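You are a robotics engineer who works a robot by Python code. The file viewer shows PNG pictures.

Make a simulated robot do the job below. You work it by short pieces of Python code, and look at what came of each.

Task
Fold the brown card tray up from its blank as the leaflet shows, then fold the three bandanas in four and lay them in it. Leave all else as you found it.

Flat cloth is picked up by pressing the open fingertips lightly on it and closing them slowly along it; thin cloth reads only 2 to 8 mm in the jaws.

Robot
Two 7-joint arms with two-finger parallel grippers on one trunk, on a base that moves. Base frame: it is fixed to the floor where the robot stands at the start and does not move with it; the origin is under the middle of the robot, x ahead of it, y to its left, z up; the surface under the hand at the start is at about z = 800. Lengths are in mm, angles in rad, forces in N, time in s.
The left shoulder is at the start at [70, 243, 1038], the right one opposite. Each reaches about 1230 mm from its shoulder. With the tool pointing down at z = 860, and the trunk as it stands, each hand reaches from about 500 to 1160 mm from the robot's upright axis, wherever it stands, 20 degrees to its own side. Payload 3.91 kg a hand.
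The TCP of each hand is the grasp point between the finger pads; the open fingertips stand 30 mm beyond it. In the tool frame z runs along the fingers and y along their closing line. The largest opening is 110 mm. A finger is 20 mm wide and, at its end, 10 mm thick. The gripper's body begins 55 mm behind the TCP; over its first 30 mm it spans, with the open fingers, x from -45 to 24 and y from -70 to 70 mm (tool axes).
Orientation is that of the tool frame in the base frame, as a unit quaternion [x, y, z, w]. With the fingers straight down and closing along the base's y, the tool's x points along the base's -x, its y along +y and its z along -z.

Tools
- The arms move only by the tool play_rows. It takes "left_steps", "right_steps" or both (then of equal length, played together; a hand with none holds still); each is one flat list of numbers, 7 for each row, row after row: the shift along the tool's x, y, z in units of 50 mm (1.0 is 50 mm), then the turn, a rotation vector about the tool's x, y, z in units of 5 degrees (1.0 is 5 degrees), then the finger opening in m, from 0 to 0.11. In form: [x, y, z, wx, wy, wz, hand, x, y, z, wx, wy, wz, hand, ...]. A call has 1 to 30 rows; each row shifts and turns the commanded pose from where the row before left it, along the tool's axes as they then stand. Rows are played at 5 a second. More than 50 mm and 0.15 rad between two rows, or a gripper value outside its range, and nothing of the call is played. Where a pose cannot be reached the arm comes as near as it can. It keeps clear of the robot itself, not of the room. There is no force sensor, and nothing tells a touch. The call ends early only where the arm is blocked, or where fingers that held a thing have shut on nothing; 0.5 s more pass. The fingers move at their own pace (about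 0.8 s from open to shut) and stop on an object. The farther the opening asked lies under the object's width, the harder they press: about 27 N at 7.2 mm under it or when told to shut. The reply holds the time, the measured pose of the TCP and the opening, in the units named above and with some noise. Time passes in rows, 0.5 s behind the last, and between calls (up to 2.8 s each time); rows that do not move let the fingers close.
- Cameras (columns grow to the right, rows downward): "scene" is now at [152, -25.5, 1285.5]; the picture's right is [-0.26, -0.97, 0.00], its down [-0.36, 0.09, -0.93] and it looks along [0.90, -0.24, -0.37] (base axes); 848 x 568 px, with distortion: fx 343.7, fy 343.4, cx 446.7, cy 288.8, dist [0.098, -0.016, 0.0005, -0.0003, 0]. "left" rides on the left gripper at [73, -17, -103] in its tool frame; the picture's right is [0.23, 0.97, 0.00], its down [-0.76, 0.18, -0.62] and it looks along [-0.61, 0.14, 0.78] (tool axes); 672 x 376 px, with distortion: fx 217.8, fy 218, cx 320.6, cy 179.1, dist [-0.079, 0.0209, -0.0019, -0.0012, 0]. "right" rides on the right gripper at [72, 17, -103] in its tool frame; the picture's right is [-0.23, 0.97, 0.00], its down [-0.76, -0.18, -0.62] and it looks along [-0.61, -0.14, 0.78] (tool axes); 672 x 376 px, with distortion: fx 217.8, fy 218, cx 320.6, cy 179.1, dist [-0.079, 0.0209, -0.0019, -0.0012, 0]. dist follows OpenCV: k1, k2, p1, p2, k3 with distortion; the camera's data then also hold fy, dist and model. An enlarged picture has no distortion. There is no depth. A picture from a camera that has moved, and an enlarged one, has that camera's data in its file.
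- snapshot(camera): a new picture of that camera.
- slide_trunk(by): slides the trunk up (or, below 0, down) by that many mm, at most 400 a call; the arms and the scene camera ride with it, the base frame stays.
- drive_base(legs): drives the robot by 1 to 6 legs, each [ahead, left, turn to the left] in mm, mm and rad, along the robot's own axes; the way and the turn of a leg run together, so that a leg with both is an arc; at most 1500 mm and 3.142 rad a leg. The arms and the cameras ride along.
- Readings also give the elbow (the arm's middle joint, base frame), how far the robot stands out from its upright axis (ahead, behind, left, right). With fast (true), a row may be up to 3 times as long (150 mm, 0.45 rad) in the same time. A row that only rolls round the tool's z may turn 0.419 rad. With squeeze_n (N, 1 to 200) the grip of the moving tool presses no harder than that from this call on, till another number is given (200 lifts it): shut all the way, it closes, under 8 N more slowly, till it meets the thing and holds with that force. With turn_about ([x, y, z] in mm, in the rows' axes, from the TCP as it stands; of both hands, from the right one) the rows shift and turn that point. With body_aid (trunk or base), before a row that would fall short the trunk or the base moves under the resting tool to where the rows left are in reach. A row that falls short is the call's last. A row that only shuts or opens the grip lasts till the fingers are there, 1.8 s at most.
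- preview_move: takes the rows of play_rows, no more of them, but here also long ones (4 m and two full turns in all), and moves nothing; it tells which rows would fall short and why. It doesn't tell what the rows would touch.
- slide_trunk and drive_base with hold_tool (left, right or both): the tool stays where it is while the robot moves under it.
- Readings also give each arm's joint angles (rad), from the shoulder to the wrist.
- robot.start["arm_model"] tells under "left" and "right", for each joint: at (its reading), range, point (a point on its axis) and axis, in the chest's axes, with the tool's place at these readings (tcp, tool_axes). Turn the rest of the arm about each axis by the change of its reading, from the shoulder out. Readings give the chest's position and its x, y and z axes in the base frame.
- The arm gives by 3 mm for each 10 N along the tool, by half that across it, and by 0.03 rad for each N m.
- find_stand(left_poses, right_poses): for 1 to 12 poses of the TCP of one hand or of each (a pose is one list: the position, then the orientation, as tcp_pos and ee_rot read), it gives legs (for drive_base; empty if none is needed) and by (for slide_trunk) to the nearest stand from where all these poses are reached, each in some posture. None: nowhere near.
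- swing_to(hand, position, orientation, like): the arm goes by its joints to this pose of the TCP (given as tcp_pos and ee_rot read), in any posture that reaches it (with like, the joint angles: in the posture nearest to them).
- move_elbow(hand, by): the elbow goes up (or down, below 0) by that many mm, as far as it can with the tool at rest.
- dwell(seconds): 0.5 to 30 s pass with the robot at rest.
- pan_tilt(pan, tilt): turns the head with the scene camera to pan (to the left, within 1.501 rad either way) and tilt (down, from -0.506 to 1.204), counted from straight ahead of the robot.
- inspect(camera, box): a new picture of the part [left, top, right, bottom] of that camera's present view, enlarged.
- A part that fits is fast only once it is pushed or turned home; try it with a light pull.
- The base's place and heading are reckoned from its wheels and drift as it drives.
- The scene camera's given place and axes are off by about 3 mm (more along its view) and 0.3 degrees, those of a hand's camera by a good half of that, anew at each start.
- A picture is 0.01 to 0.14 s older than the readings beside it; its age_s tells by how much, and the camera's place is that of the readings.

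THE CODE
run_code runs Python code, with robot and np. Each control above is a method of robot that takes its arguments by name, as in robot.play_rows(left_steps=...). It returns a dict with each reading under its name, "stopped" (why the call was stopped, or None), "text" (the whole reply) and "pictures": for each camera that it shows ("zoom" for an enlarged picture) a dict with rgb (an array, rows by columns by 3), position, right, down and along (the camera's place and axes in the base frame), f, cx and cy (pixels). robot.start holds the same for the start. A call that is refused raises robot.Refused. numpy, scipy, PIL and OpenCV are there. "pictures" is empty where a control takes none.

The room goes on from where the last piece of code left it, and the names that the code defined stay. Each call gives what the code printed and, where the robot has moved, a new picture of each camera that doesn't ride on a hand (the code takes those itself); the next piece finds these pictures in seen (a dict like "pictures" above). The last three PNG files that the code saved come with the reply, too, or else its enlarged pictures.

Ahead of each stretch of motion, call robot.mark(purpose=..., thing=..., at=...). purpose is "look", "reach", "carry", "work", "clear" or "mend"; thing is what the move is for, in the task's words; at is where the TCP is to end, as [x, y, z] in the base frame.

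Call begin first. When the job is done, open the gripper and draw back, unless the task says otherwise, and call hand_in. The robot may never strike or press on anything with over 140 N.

Request:
begin()

```text
The code runs in /workdir/runs/start0.
t: 0.0
left_tcp_pos: [806.0, 207.2, 996.2]
left_ee_rot: [0.0, 1.0, 0.001, -0.001]
left_finger_gap: 110.1
left_joint angles: [1.747, 0.763, -1.522, 1.702, 1.714, -1.717, 0.953]
left_elbow: [480.0, 589.0, 1113.0]
right_tcp_pos: [733.0, -416.9, 1029.6]
right_ee_rot: [0.0, 1.0, 0.0, 0.0]
right_finger_gap: 110.1
right_joint angles: [1.974, 1.105, -1.726, 1.813, -1.353, 1.723, -2.431]
right_elbow: [326.0, -709.0, 1141.0]
trunk travel left (down, up): [-483.0, 457.0]
robot x, y, heading: [2.3, 1.8, 0.004]
stands out: [870.0, 270.0, 670.0, 800.0]
chest position: [9.9, -1.3, 1037.7]
chest axes: [[1.0, 0.0001, -0.0095], [-0.0001, 1.0, 0.0013], [0.0095, -0.0013, 1.0]]
head pan, tilt: [-0.26, 0.374]
at 0 s; pictures: scene
```

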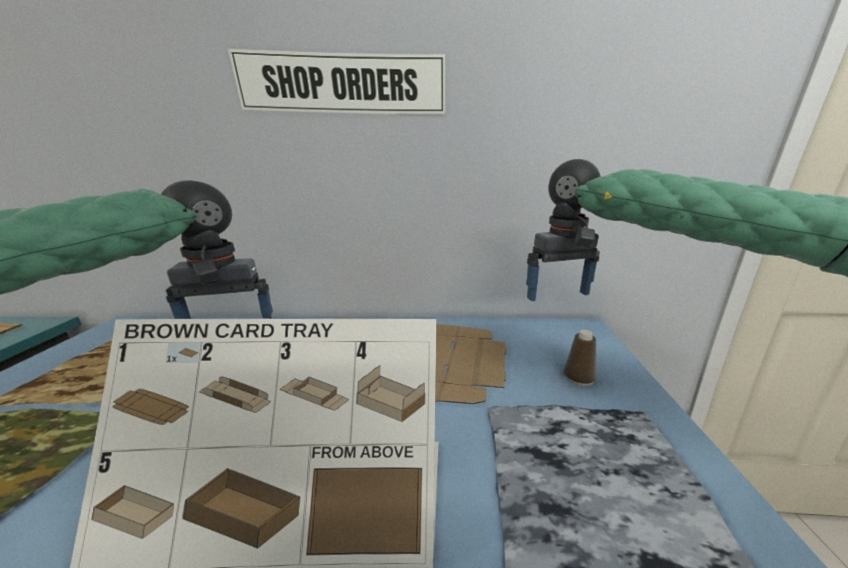

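```python
print(robot.start.keys())
print(robot.start['text'])
print(robot.start['arm_model'])
from PIL import Image
def save(p,name): Image.fromarray(p['rgb']).save(name)
r=robot.inspect(camera='scene',box=[70,310,450,568]); save(r['pictures']['zoom'],'a.png')
r=robot.snapshot(camera='left'); save(r['pictures']['left'],'b.png')
r=robot.snapshot(camera='right'); save(r['pictures']['right'],'c.png')
print({k:v for k,v in r['pictures']['right'].items() if k!='rgb'})
```

```text
dict_keys(['stopped', 'text', 't', 'left_tcp_pos', 'left_ee_rot', 'left_finger_gap', 'left_joint angles', 'left_elbow', 'right_tcp_pos', 'right_ee_rot', 'right_finger_gap', 'right_joint angles', 'right_elbow', 'trunk travel left (down, up)', 'robot x, y, heading', 'stands out', 'chest position', 'chest axes', 'head pan, tilt', 'pictures', 'arm_model'])
t: 0.0
left_tcp_pos: [806.0, 207.2, 996.2]
left_ee_rot: [0.0, 1.0, 0.001, -0.001]
left_finger_gap: 110.1
left_joint angles: [1.747, 0.763, -1.522, 1.702, 1.714, -1.717, 0.953]
left_elbow: [480.0, 589.0, 1113.0]
right_tcp_pos: [733.0, -416.9, 1029.6]
right_ee_rot: [0.0, 1.0, 0.0, 0.0]
right_finger_gap: 110.1
right_joint angles: [1.974, 1.105, -1.726, 1.813, -1.353, 1.723, -2.431]
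right_elbow: [326.0, -709.0, 1141.0]
trunk travel left (down, up): [-483.0, 457.0]
robot x, y, heading: [2.3, 1.8, 0.004]
stands out: [870.0, 270.0, 670.0, 800.0]
chest position: [9.9, -1.3, 1037.7]
chest axes: [[1.0, 0.0001, -0.0095], [-0.0001, 1.0, 0.0013], [0.0095, -0.0013, 1.0]]
head pan, tilt: [-0.26, 0.374]
{'left': {'at': [1.74725, 0.76184, -1.5221, 1.70135, 1.71409, -1.7181, 0.95295], 'range': [[-1.15192, 2.96706], [-0.40143, 2.56563], [-2.56563, 2.56563], [0.03491, 2.51327], [-2.86234, 2.86234], [-2.00713, 2.00713], [-3.00197, 3.00197]], 'point': [[60.1, 157.2, 1.1], [60.1, 243.9, 1.0], [175.5, 355.9, 22.6], [469.5, 590.4, 79.4], [590.0, 483.6, 110.3], [783.6, 209.9, 163.8], [784.6, 209.9, 108.8]], 'axis': [[0.0, -1.0, 0.0013], [-0.1849, 0.0013, 0.9828], [-0.7111, -0.6905, -0.1329], [0.2177, -0.0365, -0.9753], [-0.5703, 0.8062, -0.1575], [-0.815, -0.5793, -0.0138], [-0.0176, 0.0009, 0.9998]], 'slides': [False, False, False, False, False, False, False], 'tcp': [786.9, 209.7, -26.2], 'tool_axes': [[-0.9998, -0.0001, -0.0176], [0.0, 1.0, -0.0009], [0.0176, -0.0009, -0.9998]]}, 'right': {'at': [1.97467, 1.10549, -1.72578, 1.81375, -1.35228, 1.72194, -2.43072], 'range': [[-1.15192, 2.96706], [-0.40143, 2.56563], [-2.56563, 2.56563], [0.03491, 2.51327], [-2.86234, 2.86234], [-2.00713, 2.00713], [-3.00197, 3.00197]], 'point': [[60.1, -154.5, 1.5], [60.1, -241.1, 1.6], [126.8, -386.1, 31.1], [314.6, -707.9, 107.7], [456.4, -633.0, 142.1], [709.7, -413.9, 197.4], [710.7, -414.0, 142.4]], 'axis': [[0.0, -1.0, 0.0013], [0.4018, -0.0012, -0.9157], [0.4109, -0.8935, 0.1814], [-0.2706, 0.0705, 0.9601], [0.7462, 0.6455, 0.1629], [-0.6525, 0.7577, -0.0137], [0.0184, -0.0023, -0.9998]], 'slides': [False, False, False, False, False, False, False], 'tcp': [713.2, -414.3, 7.4], 'tool_axes':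 [[-0.9998, -0.0001, -0.0184], [-0.0001, 1.0, -0.0023], [0.0184, -0.0023, -0.9998]]}}
{'position': array([ 660.9, -400.3, 1133.7]), 'right': array([0.2261, 0.9741, 0.0018]), 'down': array([ 0.7622, -0.1781,  0.6224]), 'along': array([ 0.6065, -0.1394, -0.7827]), 'f': 217.8, 'cx': 320.6, 'cy': 179.1, 'fy': 218.0, 'dist': array([-0.079 ,  0.0209, -0.0019, -0.0012,  0.    ]), 'model': 'radial', 'age_s': 0.042}
at 0 s; pictures: a.png, b.png, c.png
```

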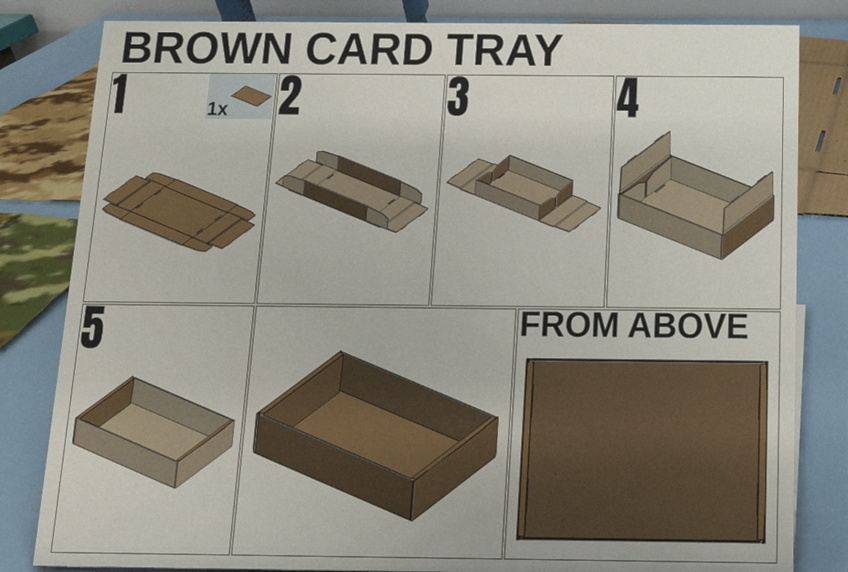

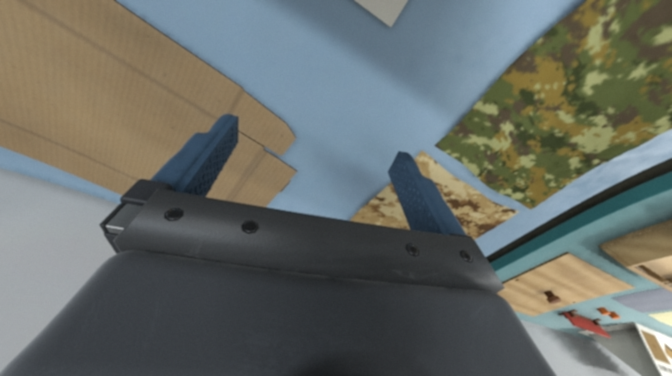

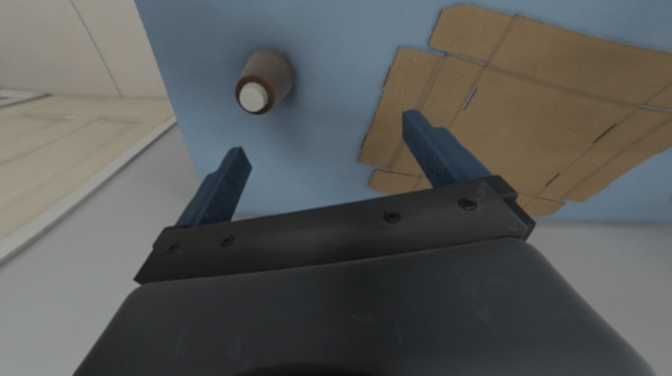

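```python
r=robot.inspect(camera='scene',box=[105,360,275,440]); save(r['pictures']['zoom'],'a.png')
r=robot.inspect(camera='scene',box=[270,350,440,440]); save(r['pictures']['zoom'],'b.png')
r=robot.inspect(camera='scene',box=[85,450,305,560]); save(r['pictures']['zoom'],'c.png')
print({k:v for k,v in r['pictures']['zoom'].items() if k!='rgb'}, r['pictures']['zoom']['rgb'].shape)
```

```text
{'position': array([ 152. ,  -25.5, 1285.5]), 'right': array([-0.2562, -0.9666,  0.0012]), 'down': array([-0.3611,  0.0946, -0.9277]), 'along': array([ 0.8966, -0.2381, -0.3733]), 'f': 1470.7, 'cx': 1418.8, 'cy': -577.1, 'age_s': 0.053} (572, 848, 3)
at 0 s; pictures: a.png, b.png, c.png
```

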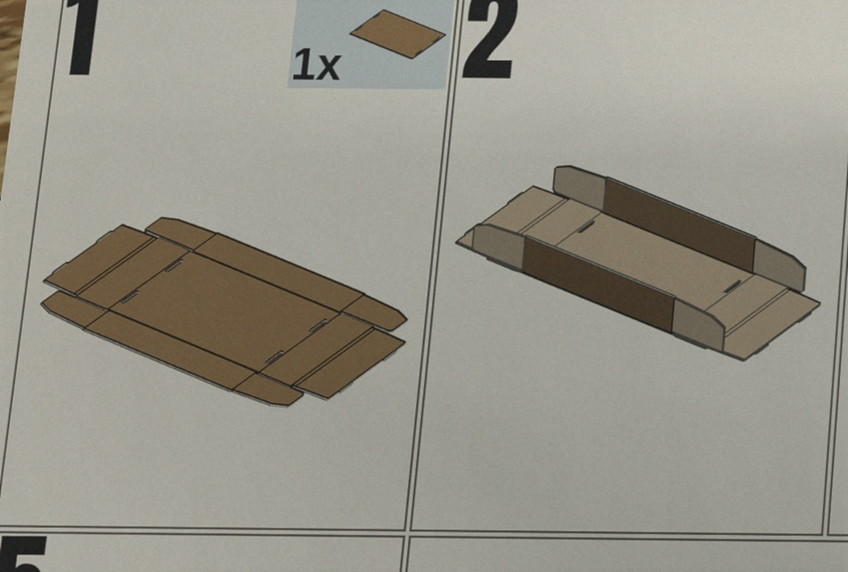

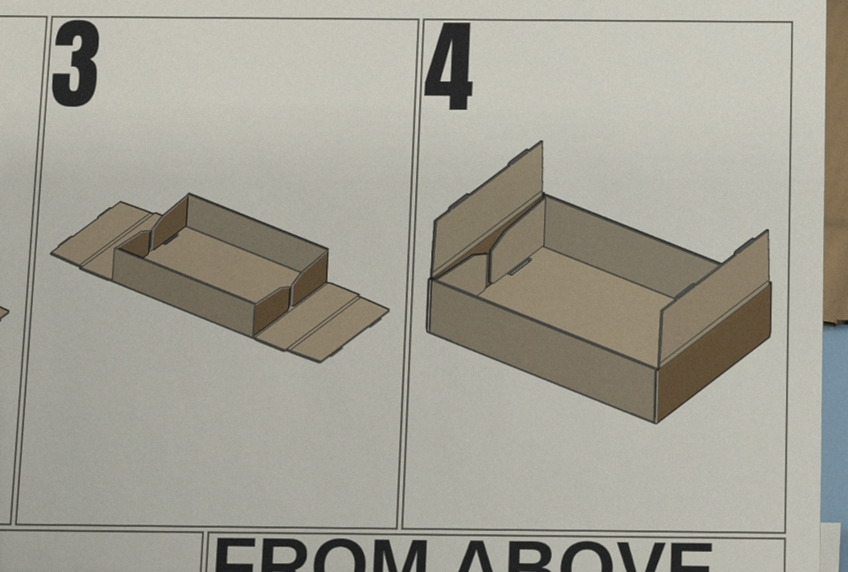

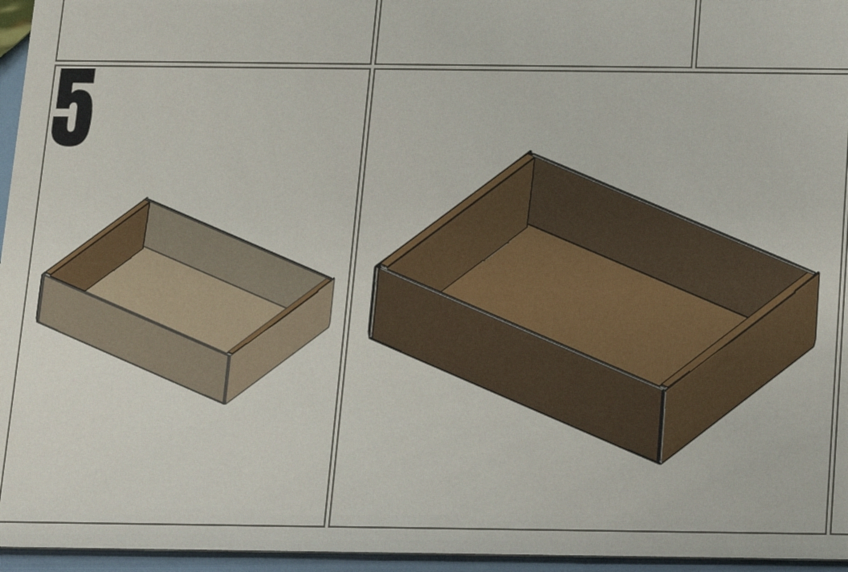

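```python
robot.mark(purpose='look',thing='table with blank and bandanas',at=[806,207,996])
r=robot.pan_tilt(pan=0.0,tilt=0.75)
print(r['text'])
print(r['pictures'].keys())
```

```text
t: 1.2
left_tcp_pos: [806.4, 207.4, 995.8]
left_ee_rot: [0.0, 1.0, 0.002, -0.001]
left_finger_gap: 110.1
left_joint angles: [1.747, 0.761, -1.522, 1.7, 1.714, -1.719, 0.951]
left_elbow: [480.0, 589.0, 1113.0]
right_tcp_pos: [733.4, -416.8, 1029.7]
right_ee_rot: [0.0, 1.0, 0.001, -0.001]
right_finger_gap: 110.1
right_joint angles: [1.974, 1.105, -1.726, 1.812, -1.351, 1.723, -2.431]
right_elbow: [326.0, -709.0, 1141.0]
trunk travel left (down, up): [-483.0, 457.0]
robot x, y, heading: [2.3, 1.8, 0.004]
stands out: [870.0, 270.0, 670.0, 800.0]
chest position: [9.9, -1.2, 1037.7]
chest axes: [[1.0, 0.0001, -0.0095], [-0.0001, 1.0, 0.0013], [0.0095, -0.0013, 1.0]]
head pan, tilt: [0.0, 0.749]
dict_keys([])
at 1 s; pictures: scene
```

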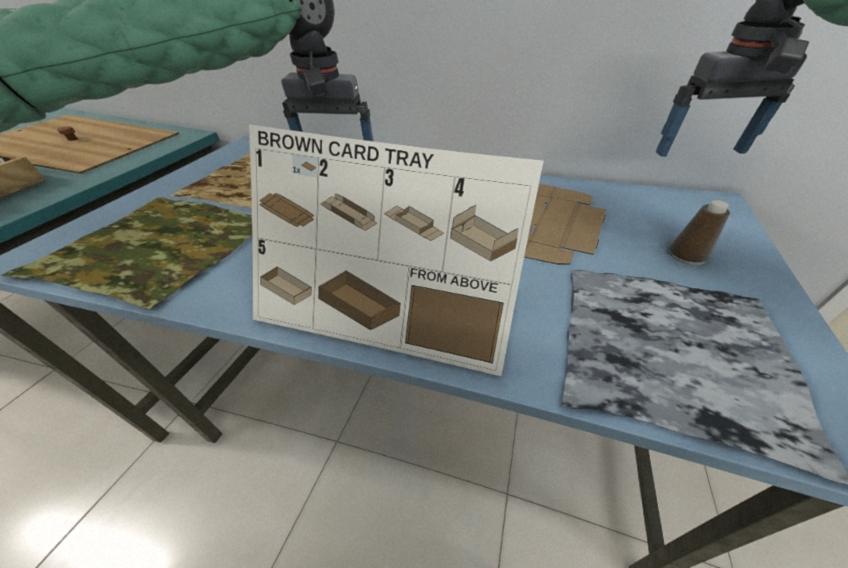

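```python
import cv2
from scipy.spatial.transform import Rotation as R
np.set_printoptions(precision=1,suppress=True,linewidth=160)
def Kd(p):
    K=np.array([[p['f'],0,p['cx']],[0,p.get('fy',p['f']),p['cy']],[0,0,1.]])
    d=np.array(p['dist'],float) if p.get('dist') is not None else np.zeros(5)
    return K,d
def ray(p,uv):
    K,d=Kd(p)
    uv=np.array(uv,float).reshape(-1,1,2)
    n=cv2.undistortPointsIter(uv,K,d,None,None,(cv2.TERM_CRITERIA_COUNT|cv2.TERM_CRITERIA_EPS,100,1e-9)).reshape(-1,2)
    v=n[:,:1]*np.array(p['right'])+n[:,1:]*np.array(p['down'])+np.array(p['along'])
    return v/np.linalg.norm(v,axis=1,keepdims=True)
def onz(p,uv,z=800):
    v=ray(p,uv); o=np.array(p['position'],float)
    return o+v*((z-o[2])/v[:,2:])
def proj(p,X):
    K,d=Kd(p); X=np.array(X,float).reshape(-1,3)-np.array(p['position'],float)
    c=np.stack([X@np.array(p['right']),X@np.array(p['down']),X@np.array(p['along'])],1)
    x=c[:,0]/c[:,2];y=c[:,1]/c[:,2];r2=x*x+y*y
    k=1+d[0]*r2+d[1]*r2**2+d[4]*r2**3
    xd=x*k+2*d[2]*x*y+d[3]*(r2+2*x*x); yd=y*k+d[2]*(r2+2*y*y)+2*d[3]*x*y
    uv=np.stack([K[0,0]*xd+K[0,2],K[1,1]*yd+K[1,2]],1)
    uv[c[:,2]<=0]=-1e4
    return uv
def tri(obs):
    A=np.zeros((3,3));b=np.zeros(3);L=[]
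    for p,uv in obs:
        v=ray(p,uv)[0];o=np.array(p['position'],float);M=np.eye(3)-np.outer(v,v);A+=M;b+=M@o;L.append((M,o))
    X=np.linalg.solve(A,b)
    return X,[round(float(np.linalg.norm(M@(X-o))),1) for M,o in L]
def ortho(p,x0,x1,y0,y1,z=800,s=1.0,grid=50):
    # top view: up = +x, left = +y
    H=int((x1-x0)*s);W=int((y1-y0)*s)
    xs=x1-(np.arange(H)+.5)/s; ys=y1-(np.arange(W)+.5)/s
    X,Y=np.meshgrid(xs,ys,indexing='ij')
    uv=proj(p,np.stack([X,Y,np.full_like(X,z)],-1).reshape(-1,3)).reshape(H,W,2).astype(np.float32)
    im=cv2.remap(p['rgb'],uv[...,0],uv[...,1],cv2.INTER_CUBIC)
    im=np.ascontiguousarray(im)
    if grid:
        for x in range(int(np.ceil(x0/grid)*grid),int(x1)+1,grid):
            r_=int((x1-x)*s); cv2.putText(im,str(x),(0,r_+4),0,0.4,(255,255,0),1)
            for y in range(int(np.ceil(y0/grid)*grid),int(y1)+1,grid):
                c_=int((y1-y)*s); cv2.drawMarker(im,(c_,r_),(255,0,0),cv2.MARKER_CROSS,5,1)
        for y in range(int(np.ceil(y0/grid)*grid),int(y1)+1,grid):
            cv2.putText(im,str(y),(int((y1-y)*s)-14,10),0,0.4,(255,255,0),1)
    return im
def sv(im,n): Image.fromarray(im).save(n)
S0=robot.start['pictures']['scene']; S1=seen['scene']
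print({k:v for k,v in S1.items() if k!='rgb'})
sv(ortho(S1,200,1300,-900,1000,s=0.6,grid=100),'a.png')
print(onz(S1,[[253,321],[501,375]]))
for a,b in [((116,319),(249,124)),((436,319),(543,160))]:
    print(tri([(S0,a),(S1,b)]))
L0=robot.snapshot(camera='left')['pictures']['left']; R0=robot.snapshot(camera='right')['pictures']['right']
sv(ortho(R0,500,1200,-700,400,s=0.9,grid=100),'b.png')
sv(ortho(L0,500,1200,-300,900,s=0.9,grid=100),'c.png')
```

```text
{'position': array([ 144.8,   -1.6, 1252.1]), 'right': array([ 0., -1., -0.]), 'down': array([-0.7,  0. , -0.7]), 'along': array([ 0.7,  0. , -0.7]), 'f': 343.7, 'cx': 446.7, 'cy': 288.8, 'fy': 343.4, 'dist': array([ 0.1, -0. ,  0. , -0. ,  0. ]), 'model': 'radial', 'age_s': 0.037}
[[542.4 327.8 800. ]
 [433.3 -82.3 800. ]]
(array([ 667.8,  274.9, 1074. ]), [0.3, 0.3])
(array([ 562.8, -119. , 1071.8]), [0.6, 0.6])
at 1 s; pictures: a.png, b.png, c.png
```

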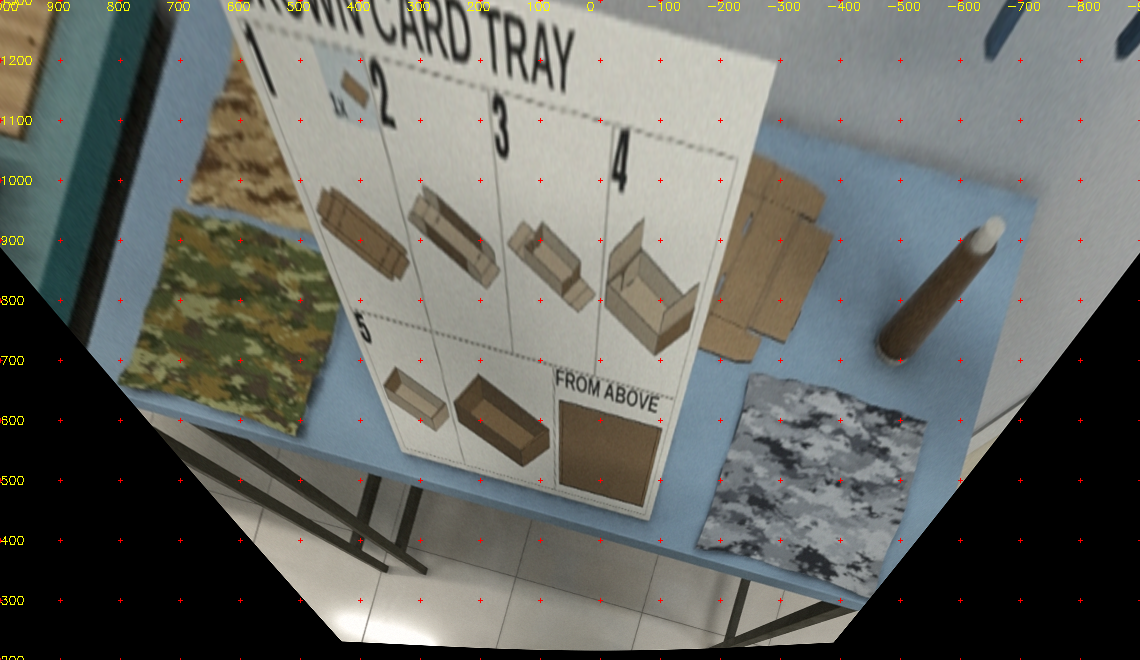

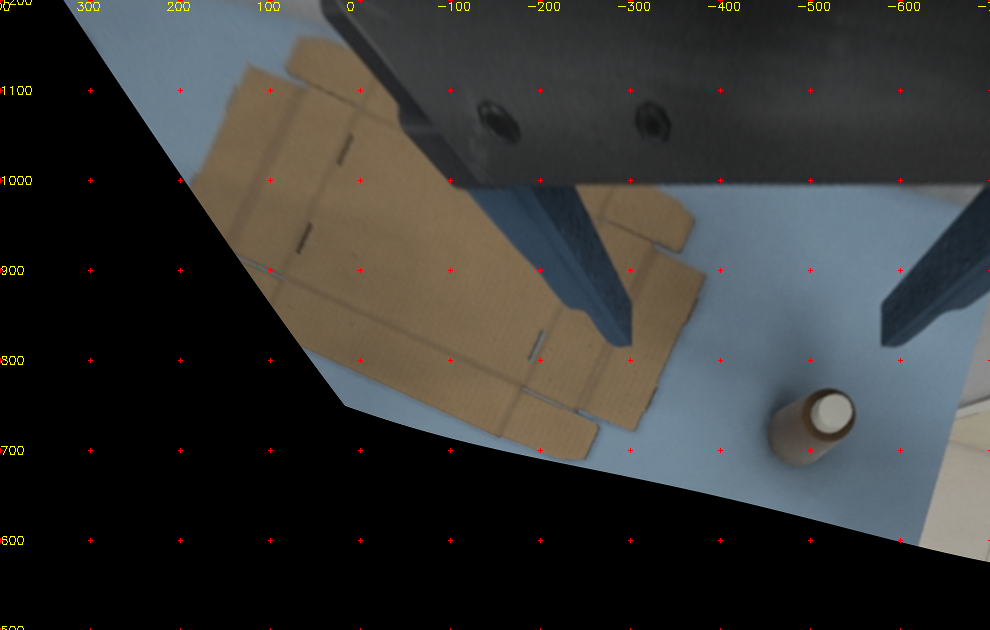

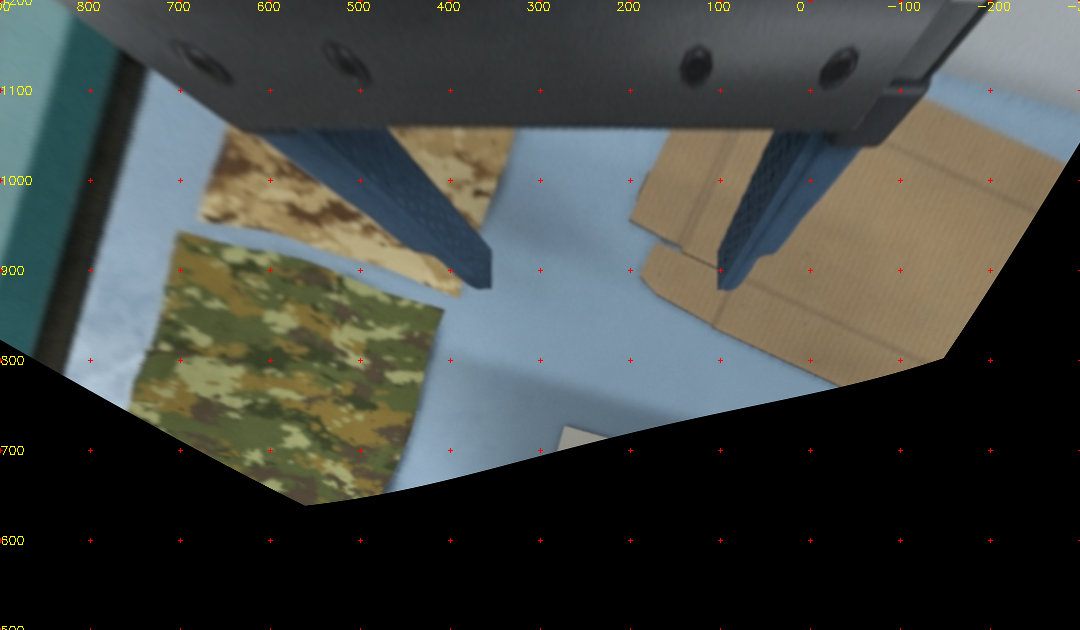

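```python
robot.mark(purpose='look',thing='brown card tray blank',at=[806,207,1346])
r=robot.slide_trunk(by=350)
print(r['text'])
```

```text
t: 6.3
left_tcp_pos: [806.8, 206.4, 1345.0]
left_ee_rot: [0.0, 1.0, 0.002, -0.002]
left_finger_gap: 110.1
left_joint angles: [1.751, 0.764, -1.524, 1.709, 1.717, -1.719, 0.958]
left_elbow: [479.0, 590.0, 1463.0]
right_tcp_pos: [733.9, -417.4, 1378.5]
right_ee_rot: [0.0, 1.0, 0.001, -0.001]
right_finger_gap: 110.1
right_joint angles: [1.981, 1.108, -1.73, 1.819, -1.349, 1.723, -2.429]
right_elbow: [324.0, -710.0, 1490.0]
trunk travel left (down, up): [-833.0, 107.0]
robot x, y, heading: [2.3, 1.8, 0.004]
stands out: [870.0, 270.0, 670.0, 800.0]
chest position: [13.6, -1.8, 1386.0]
chest axes: [[1.0, 0.0001, -0.0098], [-0.0001, 1.0, 0.0013], [0.0098, -0.0013, 1.0]]
head pan, tilt: [0.0, 0.749]
at 6 s; pictures: scene
```

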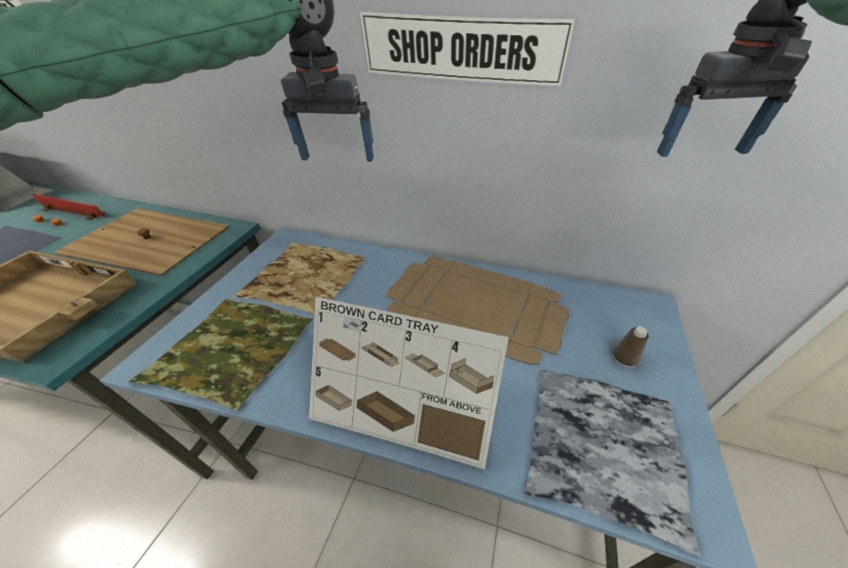

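```python
S2=seen['scene']
Z1=robot.inspect(camera='scene',box=[380,245,490,320])['pictures']['zoom']; sv(Z1['rgb'],'a.png')
Z2=robot.inspect(camera='scene',box=[470,265,600,370])['pictures']['zoom']; sv(Z2['rgb'],'b.png')
sv(ortho(S2,200,1400,-800,950,s=0.7,grid=100),'c.png')
```

```text
at 6 s; pictures: a.png, b.png, c.png
```

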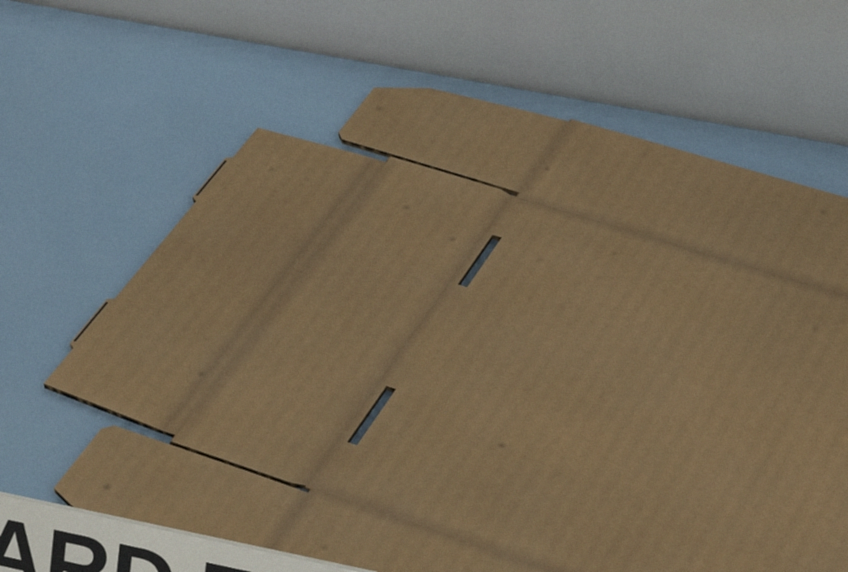

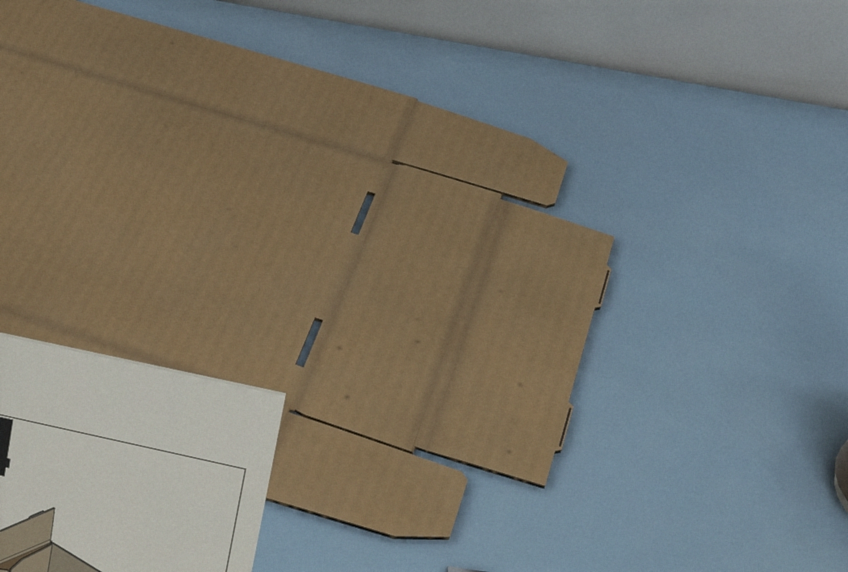

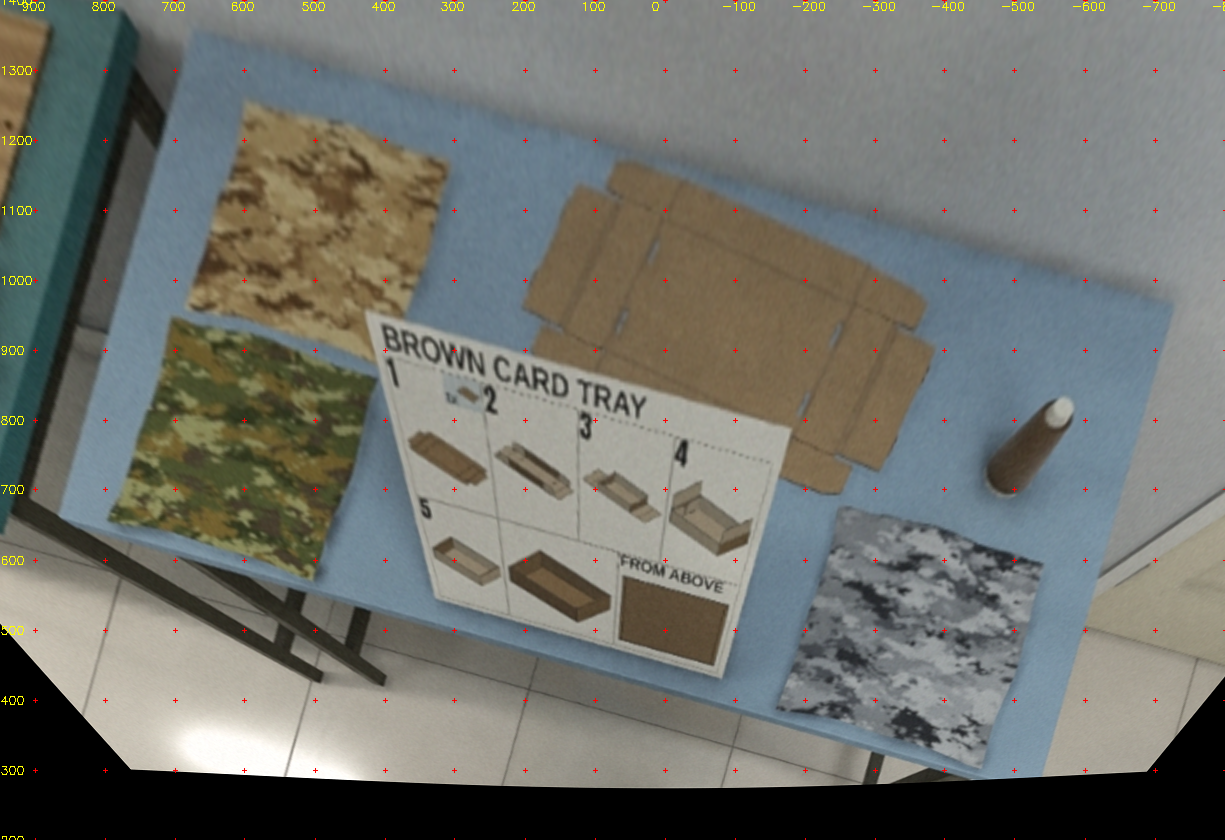

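```python
pts1=dict(iwLf=(258,128),iwLn=(45,384),earLf_in=(339,135),bLf=(517,194),bLn=(308,489),wLf=(574,120),s1a=(497,236.5),s1b=(462.5,285.5),s2a=(391,387.5),s2b=(352.5,442.5),owLf=(388,157),owLn=(172,440),earLf_tip=(376,88),earLf_ch=(432,88),earLn_in=(103,427),earLn_tip=(55,489))
pts2=dict(bRf=(393,162),bRn=(291,410),wRf=(416,98),iwRf=(613,236),iwRn=(545,486),owRf=(502,195),owRn=(415,450),s3a=(371,193),s3b=(355,234),s4a=(318,319),s4b=(300,366),earRf_tip=(568,161),earRf_in=(555,203),earRf_ch=(533,138),earRn_tip=(450,537),earRn_in=(467,480),earRn_ch=(395,536),tabf0=(611,270),tabf1=(600,308),tabn0=(573,408),tabn1=(561,451))
P={}
for k,v in pts1.items(): P[k]=onz(Z1,v,803)[0]
for k,v in pts2.items(): P[k]=onz(Z2,v,803)[0]
c=(P['bLf']+P['bLn']+P['bRf']+P['bRn'])/4
ev=(P['bLf']+P['bLn']-P['bRf']-P['bRn']);ev/=np.linalg.norm(ev);eu=np.array([ev[1],-ev[0],0])
print(c,np.degrees(np.arctan2(eu[1],eu[0])))
for k in P: print(k,P[k],'local',np.array([(P[k]-c)@eu,(P[k]-c)@ev]))
# table height by parallax
print(tri([(Z2,(545,486)),(R0,(399,46))]))
print(tri([(Z2,(613,236)),(R0,(359,161))]))
print(tri([(Z2,(291,410)),(R0,(487,64))]))
print(tri([(Z1,(45,384)),(L0,(297,171))]))
print(tri([(S2,(310,419)),(S1,(253,321))]),tri([(S2,(486,468)),(S1,(501,375))]))
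print(tri([(S2,(315,296)),(S1,(249,124))]),tri([(S2,(509,336)),(S1,(543,160))]))
print('sign',tri([(S2,(360,12)),(S0,(228,48))]),tri([(S2,(576,19)),(S0,(446,55))]),tri([(S2,(559,85)),(S0,(445,113))]),tri([(S2,(369,71)),(S0,(241,109))]))
print('table',onz(S2,[(275,229),(677,294),(103,381)],800))
print('cone',tri([(S2,(641,330)),(S1,(718,206)),(R0,(253,97))]))
```

```text
[927.9 -92.4 803. ] -24.71791073388541
iwLf [1132.8  122.4  803. ] local [ 96.3 280.9]
iwLn [957.2 202.2 803. ] local [-96.6 279.9]
earLf_in [1127.5   83.1  803. ] local [107.9 242.9]
bLf [1083.8   -2.3  803. ] local [104. 147.]
bLn [895.   84.7 803. ] local [-104.   147.1]
wLf [1138.8  -29.9  803. ] local [165.5 145. ]
s1a [1053.7    6.9  803. ] local [ 72.8 142.8]
s1b [1020.4   22.2  803. ] local [ 36.  142.8]
s2a [955.   52.2 803. ] local [-35.9 142.7]
s2b [921.9  67.4 803. ] local [-72.3 142.7]
owLf [1110.9   59.   803. ] local [102.9 214.1]
owLn [923.4 144.  803. ] local [-102.9  212.9]
earLf_tip [1163.9   66.8  803. ] local [147.8 243.3]
earLf_ch [1163.8   39.3  803. ] local [159.2 218.3]
earLn_in [931.1 174.1 803. ] local [-108.5  243.5]
earLn_tip [895. 190. 803.] local [-147.9  242.8]
bRf [ 960.6 -269.2  803. ] local [ 103.7 -146.9]
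bRn [ 772.2 -182.8  803. ] local [-103.7 -147.2]
wRf [1017.9 -293.4  803. ] local [ 165.9 -145. ]
iwRf [ 899.2 -386.7  803. ] local [  96.9 -279.3]
iwRn [ 723.1 -306.8  803. ] local [ -96.4 -280.4]
owRf [ 932.6 -329.3  803. ] local [ 103.3 -213.2]
owRn [ 745.9 -244.1  803. ] local [-101.9 -213.9]
s3a [ 934.3 -251.7  803. ] local [  72.4 -142. ]
s3b [ 900.8 -236.9  803. ] local [  35.8 -142.6]
s4a [ 835.8 -206.2  803. ] local [ -36.1 -141.8]
s4b [ 802.2 -191.6  803. ] local [ -72.7 -142.7]
earRf_tip [ 961.5 -375.3  803. ] local [ 148.8 -243. ]
earRf_in [ 926.  -359.2  803. ] local [ 109.8 -243.1]
earRf_ch [ 981.6 -358.7  803. ] local [ 160.1 -219.4]
earRn_tip [ 692.1 -252.   803. ] local [-147.4 -243.6]
earRn_in [ 726.9 -267.5  803. ] local [-109.4 -243.1]
earRn_ch [ 692.7 -224.6  803. ] local [-158.4 -218.4]
tabf0 [ 872.5 -378.7  803. ] local [  69.4 -283.2]
tabf1 [ 843.9 -365.3  803. ] local [  37.8 -283. ]
tabn0 [ 773.5 -333.3  803. ] local [ -39.6 -283.3]
tabn1 [ 745.2 -320.2  803. ] local [ -70.7 -283.3]
(array([ 720. , -305.7,  806.6]), [0.5, 0.5])
(array([ 885.7, -381. ,  815. ]), [1.7, 1.7])
(array([ 767.7, -182.1,  807.3]), [1.0, 1.0])
(array([949. , 201. , 810.2]), [1.0, 1.0])
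(array([539.9, 323.3, 804.3]), [1.9, 1.9]) (array([433.3, -83.9, 799.5]), [1.5, 1.5])
(array([ 687.8,  285.7, 1067.3]), [0.0, 0.0]) (array([ 577.1, -123. , 1066. ]), [0.5, 0.5])
sign (array([1234.8,  206.5, 1484.1]), [0.2, 0.2]) (array([1109.2, -277.4, 1483.9]), [0.0, 0.0]) (array([1106.7, -272.3, 1365.9]), [1.7, 1.7]) (array([1249.2,  210.3, 1365.1]), [2.1, 2.1])
table [[1342.6  690.9  800. ]
 [ 967.7 -739.3  800. ]
 [ 659.1  855.4  800. ]]
cone (array([ 713.5, -481.7,  918.4]), [3.7, 2.4, 2.0])
at 6 s; pictures: none, as the robot has not moved
```

```python
import time
robot.mark(purpose='reach',thing='brown card tray blank',at=[1024,60,1345])
r=robot.drive_base(legs=[[172,120,-0.30]])
print(r['text'])
ST=r
```

```text
t: 9.3
left_tcp_pos: [1019.4, 45.2, 1345.1]
left_ee_rot: [0.154, 0.988, 0.001, -0.002]
left_finger_gap: 110.1
left_joint angles: [1.751, 0.764, -1.524, 1.707, 1.717, -1.719, 0.956]
left_elbow: [823.0, 510.0, 1463.0]
right_tcp_pos: [760.3, -527.5, 1378.6]
right_ee_rot: [0.154, 0.988, 0.0, -0.001]
right_finger_gap: 110.1
right_joint angles: [1.981, 1.108, -1.73, 1.819, -1.347, 1.723, -2.428]
right_elbow: [280.0, -682.0, 1491.0]
trunk travel left (down, up): [-832.0, 108.0]
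robot x, y, heading: [185.9, 93.4, -0.311]
stands out: [870.0, 270.0, 670.0, 800.0]
chest position: [200.0, 87.0, 1386.0]
chest axes: [[0.9528, -0.3036, -0.0101], [0.3036, 0.9528, 0.0011], [0.0093, -0.0041, 0.9999]]
head pan, tilt: [0.0, 0.749]
at 9 s; pictures: scene
```

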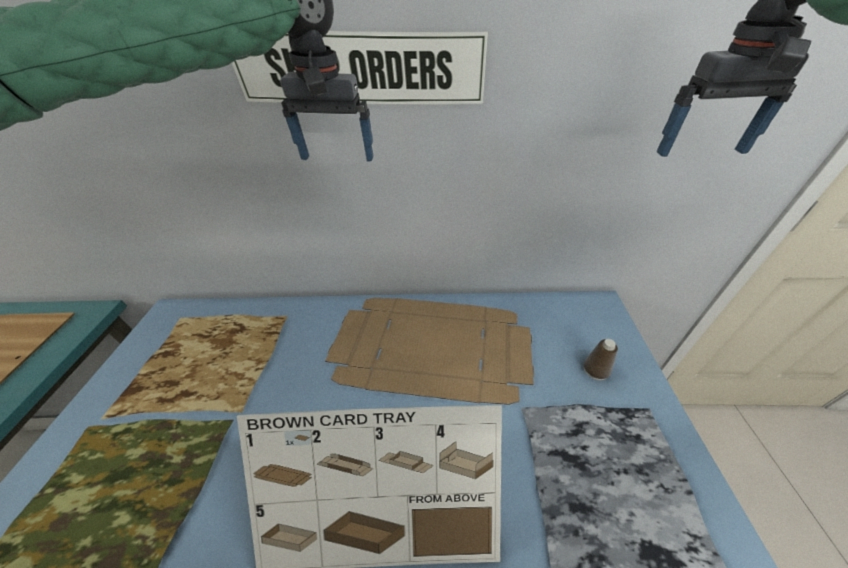

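```python
S3=seen['scene']
def zoom(cam,box,n=None):
    p=robot.inspect(camera=cam,box=[int(b) for b in box])['pictures']['zoom']
    if n: sv(p['rgb'],n)
    return p
Za=zoom('scene',[270,60,390,170],'a.png')
Zb=zoom('scene',[640,0,848,165],'b.png')
Zc=zoom('right',[380,95,500,195],'c.png')
```

```text
at 9 s; pictures: a.png, b.png, c.png
```

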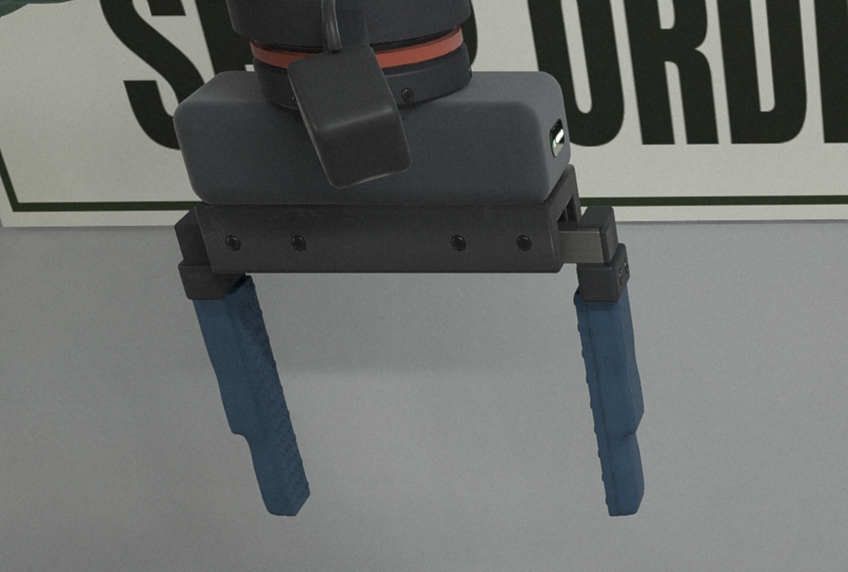

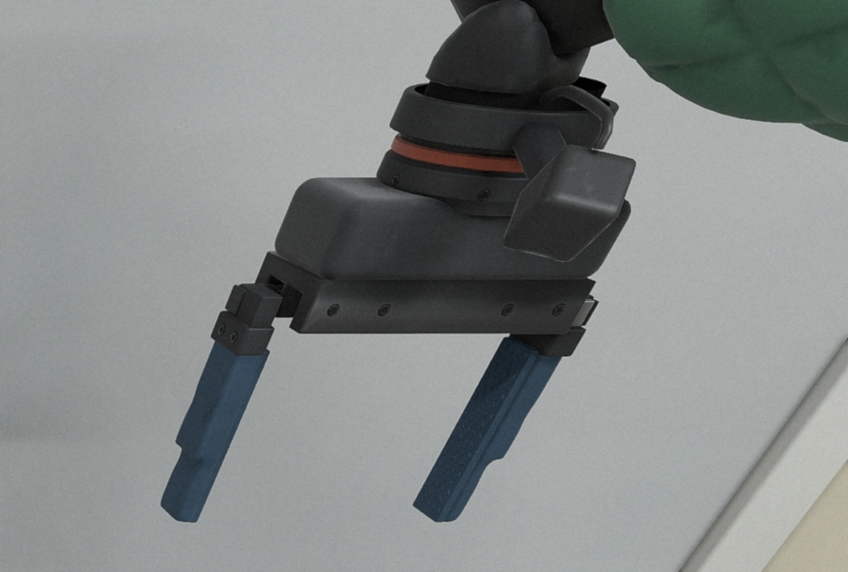

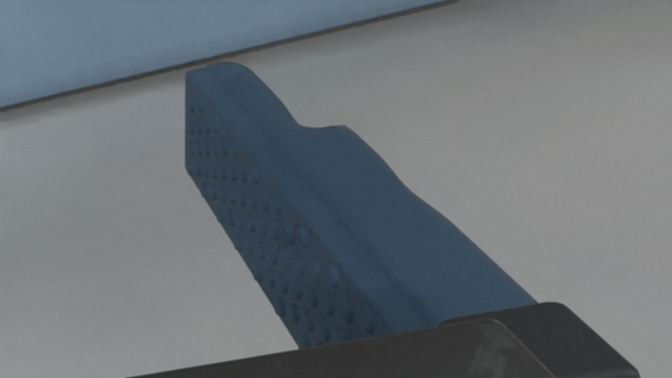

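```python
Z1=zoom('scene',[315,290,450,405],'a.png')
Z2=zoom('scene',[420,295,555,410],'b.png')
L1=robot.snapshot(camera='left')['pictures']['left']; R1=robot.snapshot(camera='right')['pictures']['right']
sv(np.vstack([L1['rgb'],R1['rgb']]),'c.png')
```

```text
at 9 s; pictures: a.png, b.png, c.png
```

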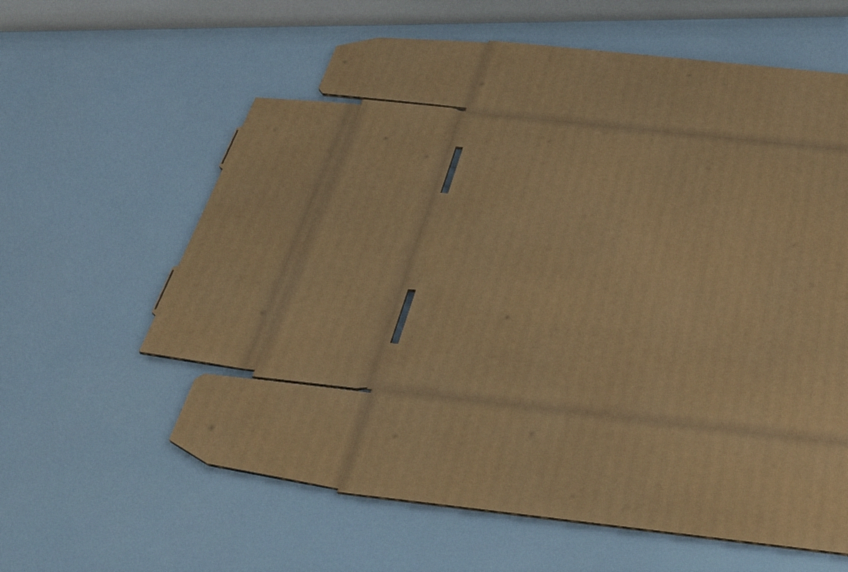

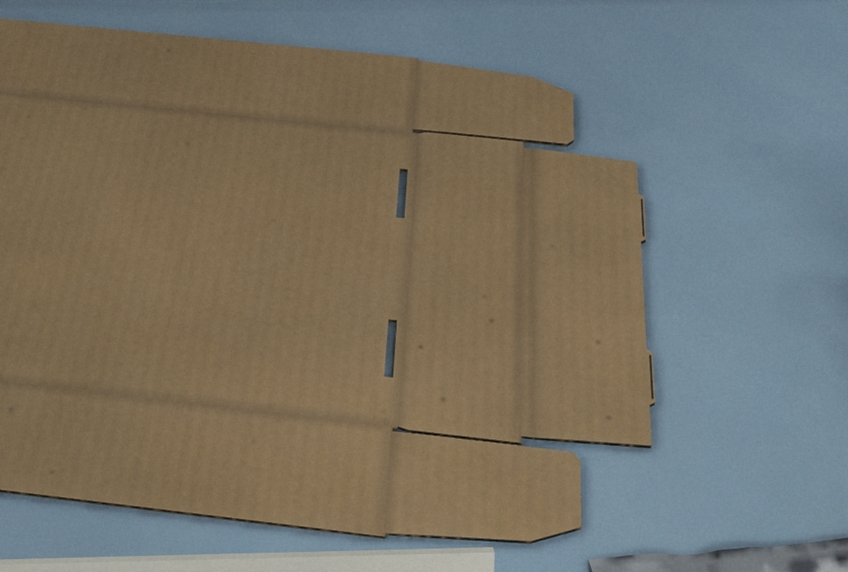

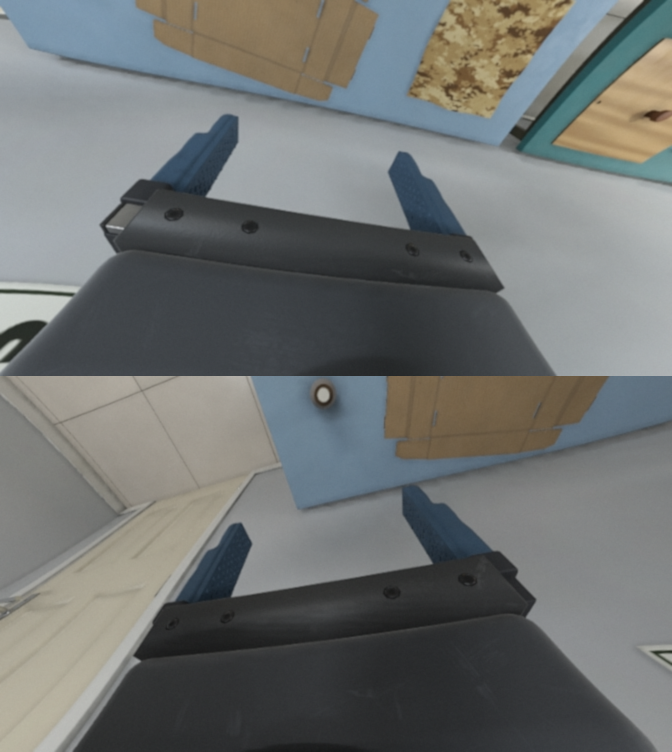

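```python
pts1=dict(iwLf=(254,98),iwLn=(140,351),bLf=(465,109),bLn=(371,390),wLf=(489,41),wLn=(338,491),s1=(452,169.5),s2=(403,316),owLf=(362,101),owLn=(253,376))
pts2=dict(bRf=(414,131),bRn=(393,429),wRf=(418,58),wRn=(386,535),iwRf=(637,162),iwRn=(651,445),owRf=(524,143),owRn=(522,441),s3=(402,193.5),s4=(391,348))
P={}
for k,v in pts1.items(): P[k]=onz(Z1,v,803)[0]
for k,v in pts2.items(): P[k]=onz(Z2,v,803)[0]
c=(P['bLf']+P['bLn']+P['bRf']+P['bRn'])/4
ev=(P['bLf']+P['bLn']-P['bRf']-P['bRn']);ev/=np.linalg.norm(ev);eu=np.array([ev[1],-ev[0],0])
print(c,np.degrees(np.arctan2(eu[1],eu[0])))
for k in P: print(k,P[k],'local',np.array([(P[k]-c)@eu,(P[k]-c)@ev]))
ZL=zoom('left',[260,0,400,105],'a.png'); ZR=zoom('right',[370,0,630,100],'b.png')
print(proj(ZL,[P['s1'],P['bLf'],P['iwLf']]),proj(ZR,[P['s1'],P['s3'],P['bRf'],P['iwRf']]))
sv(ortho(S3,450,1400,-800,950,s=0.7,grid=100),'c.png')
```

```text
[925.4 -99.4 803. ] -25.254761352397455
iwLf [1131.9  114.4  803. ] local [ 95.6 281.4]
iwLn [957.7 194.7 803. ] local [-96.3 279.8]
bLf [1082.1  -10.7  803. ] local [103.9 147. ]
bLn [893.9  77.3 803. ] local [-103.9  146.3]
wLf [1136.9  -37.2  803. ] local [164.7 146.4]
wLn [838.2 102.9 803. ] local [-165.2  145.7]
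s1 [1035.4    6.3  803. ] local [ 54.3 142.5]
s2 [937.   52.7 803. ] local [-54.4 142.4]
owLf [1108.6   49.8  803. ] local [102.  213.1]
owLn [922.3 137.1 803. ] local [-103.7  212.5]
bRf [ 956.9 -276.4  803. ] local [ 104.  -146.7]
bRn [ 768.8 -187.6  803. ] local [-104.  -146.6]
wRf [1013.1 -302.1  803. ] local [ 165.8 -146. ]
wRn [ 714.1 -162.   803. ] local [-164.4 -146.8]
iwRf [ 893.5 -394.4  803. ] local [  97.  -280.5]
iwRn [ 719.4 -311.7  803. ] local [ -95.7 -280. ]
owRf [ 927.7 -336.2  803. ] local [ 103.1 -213.2]
owRn [ 741.9 -248.9  803. ] local [-102.2 -213.6]
s3 [ 913.8 -251.2  803. ] local [  54.3 -142.2]
s4 [ 815.7 -205.2  803. ] local [ -54.1 -142.5]
[[250.6 206.2]
 [236.9 273.1]
 [389.9 323.5]] [[436.  146.1]
 [164.6 176. ]
 [150.4 226.6]
 [ 35.1 232.2]]
at 9 s; pictures: a.png, b.png, c.png
```

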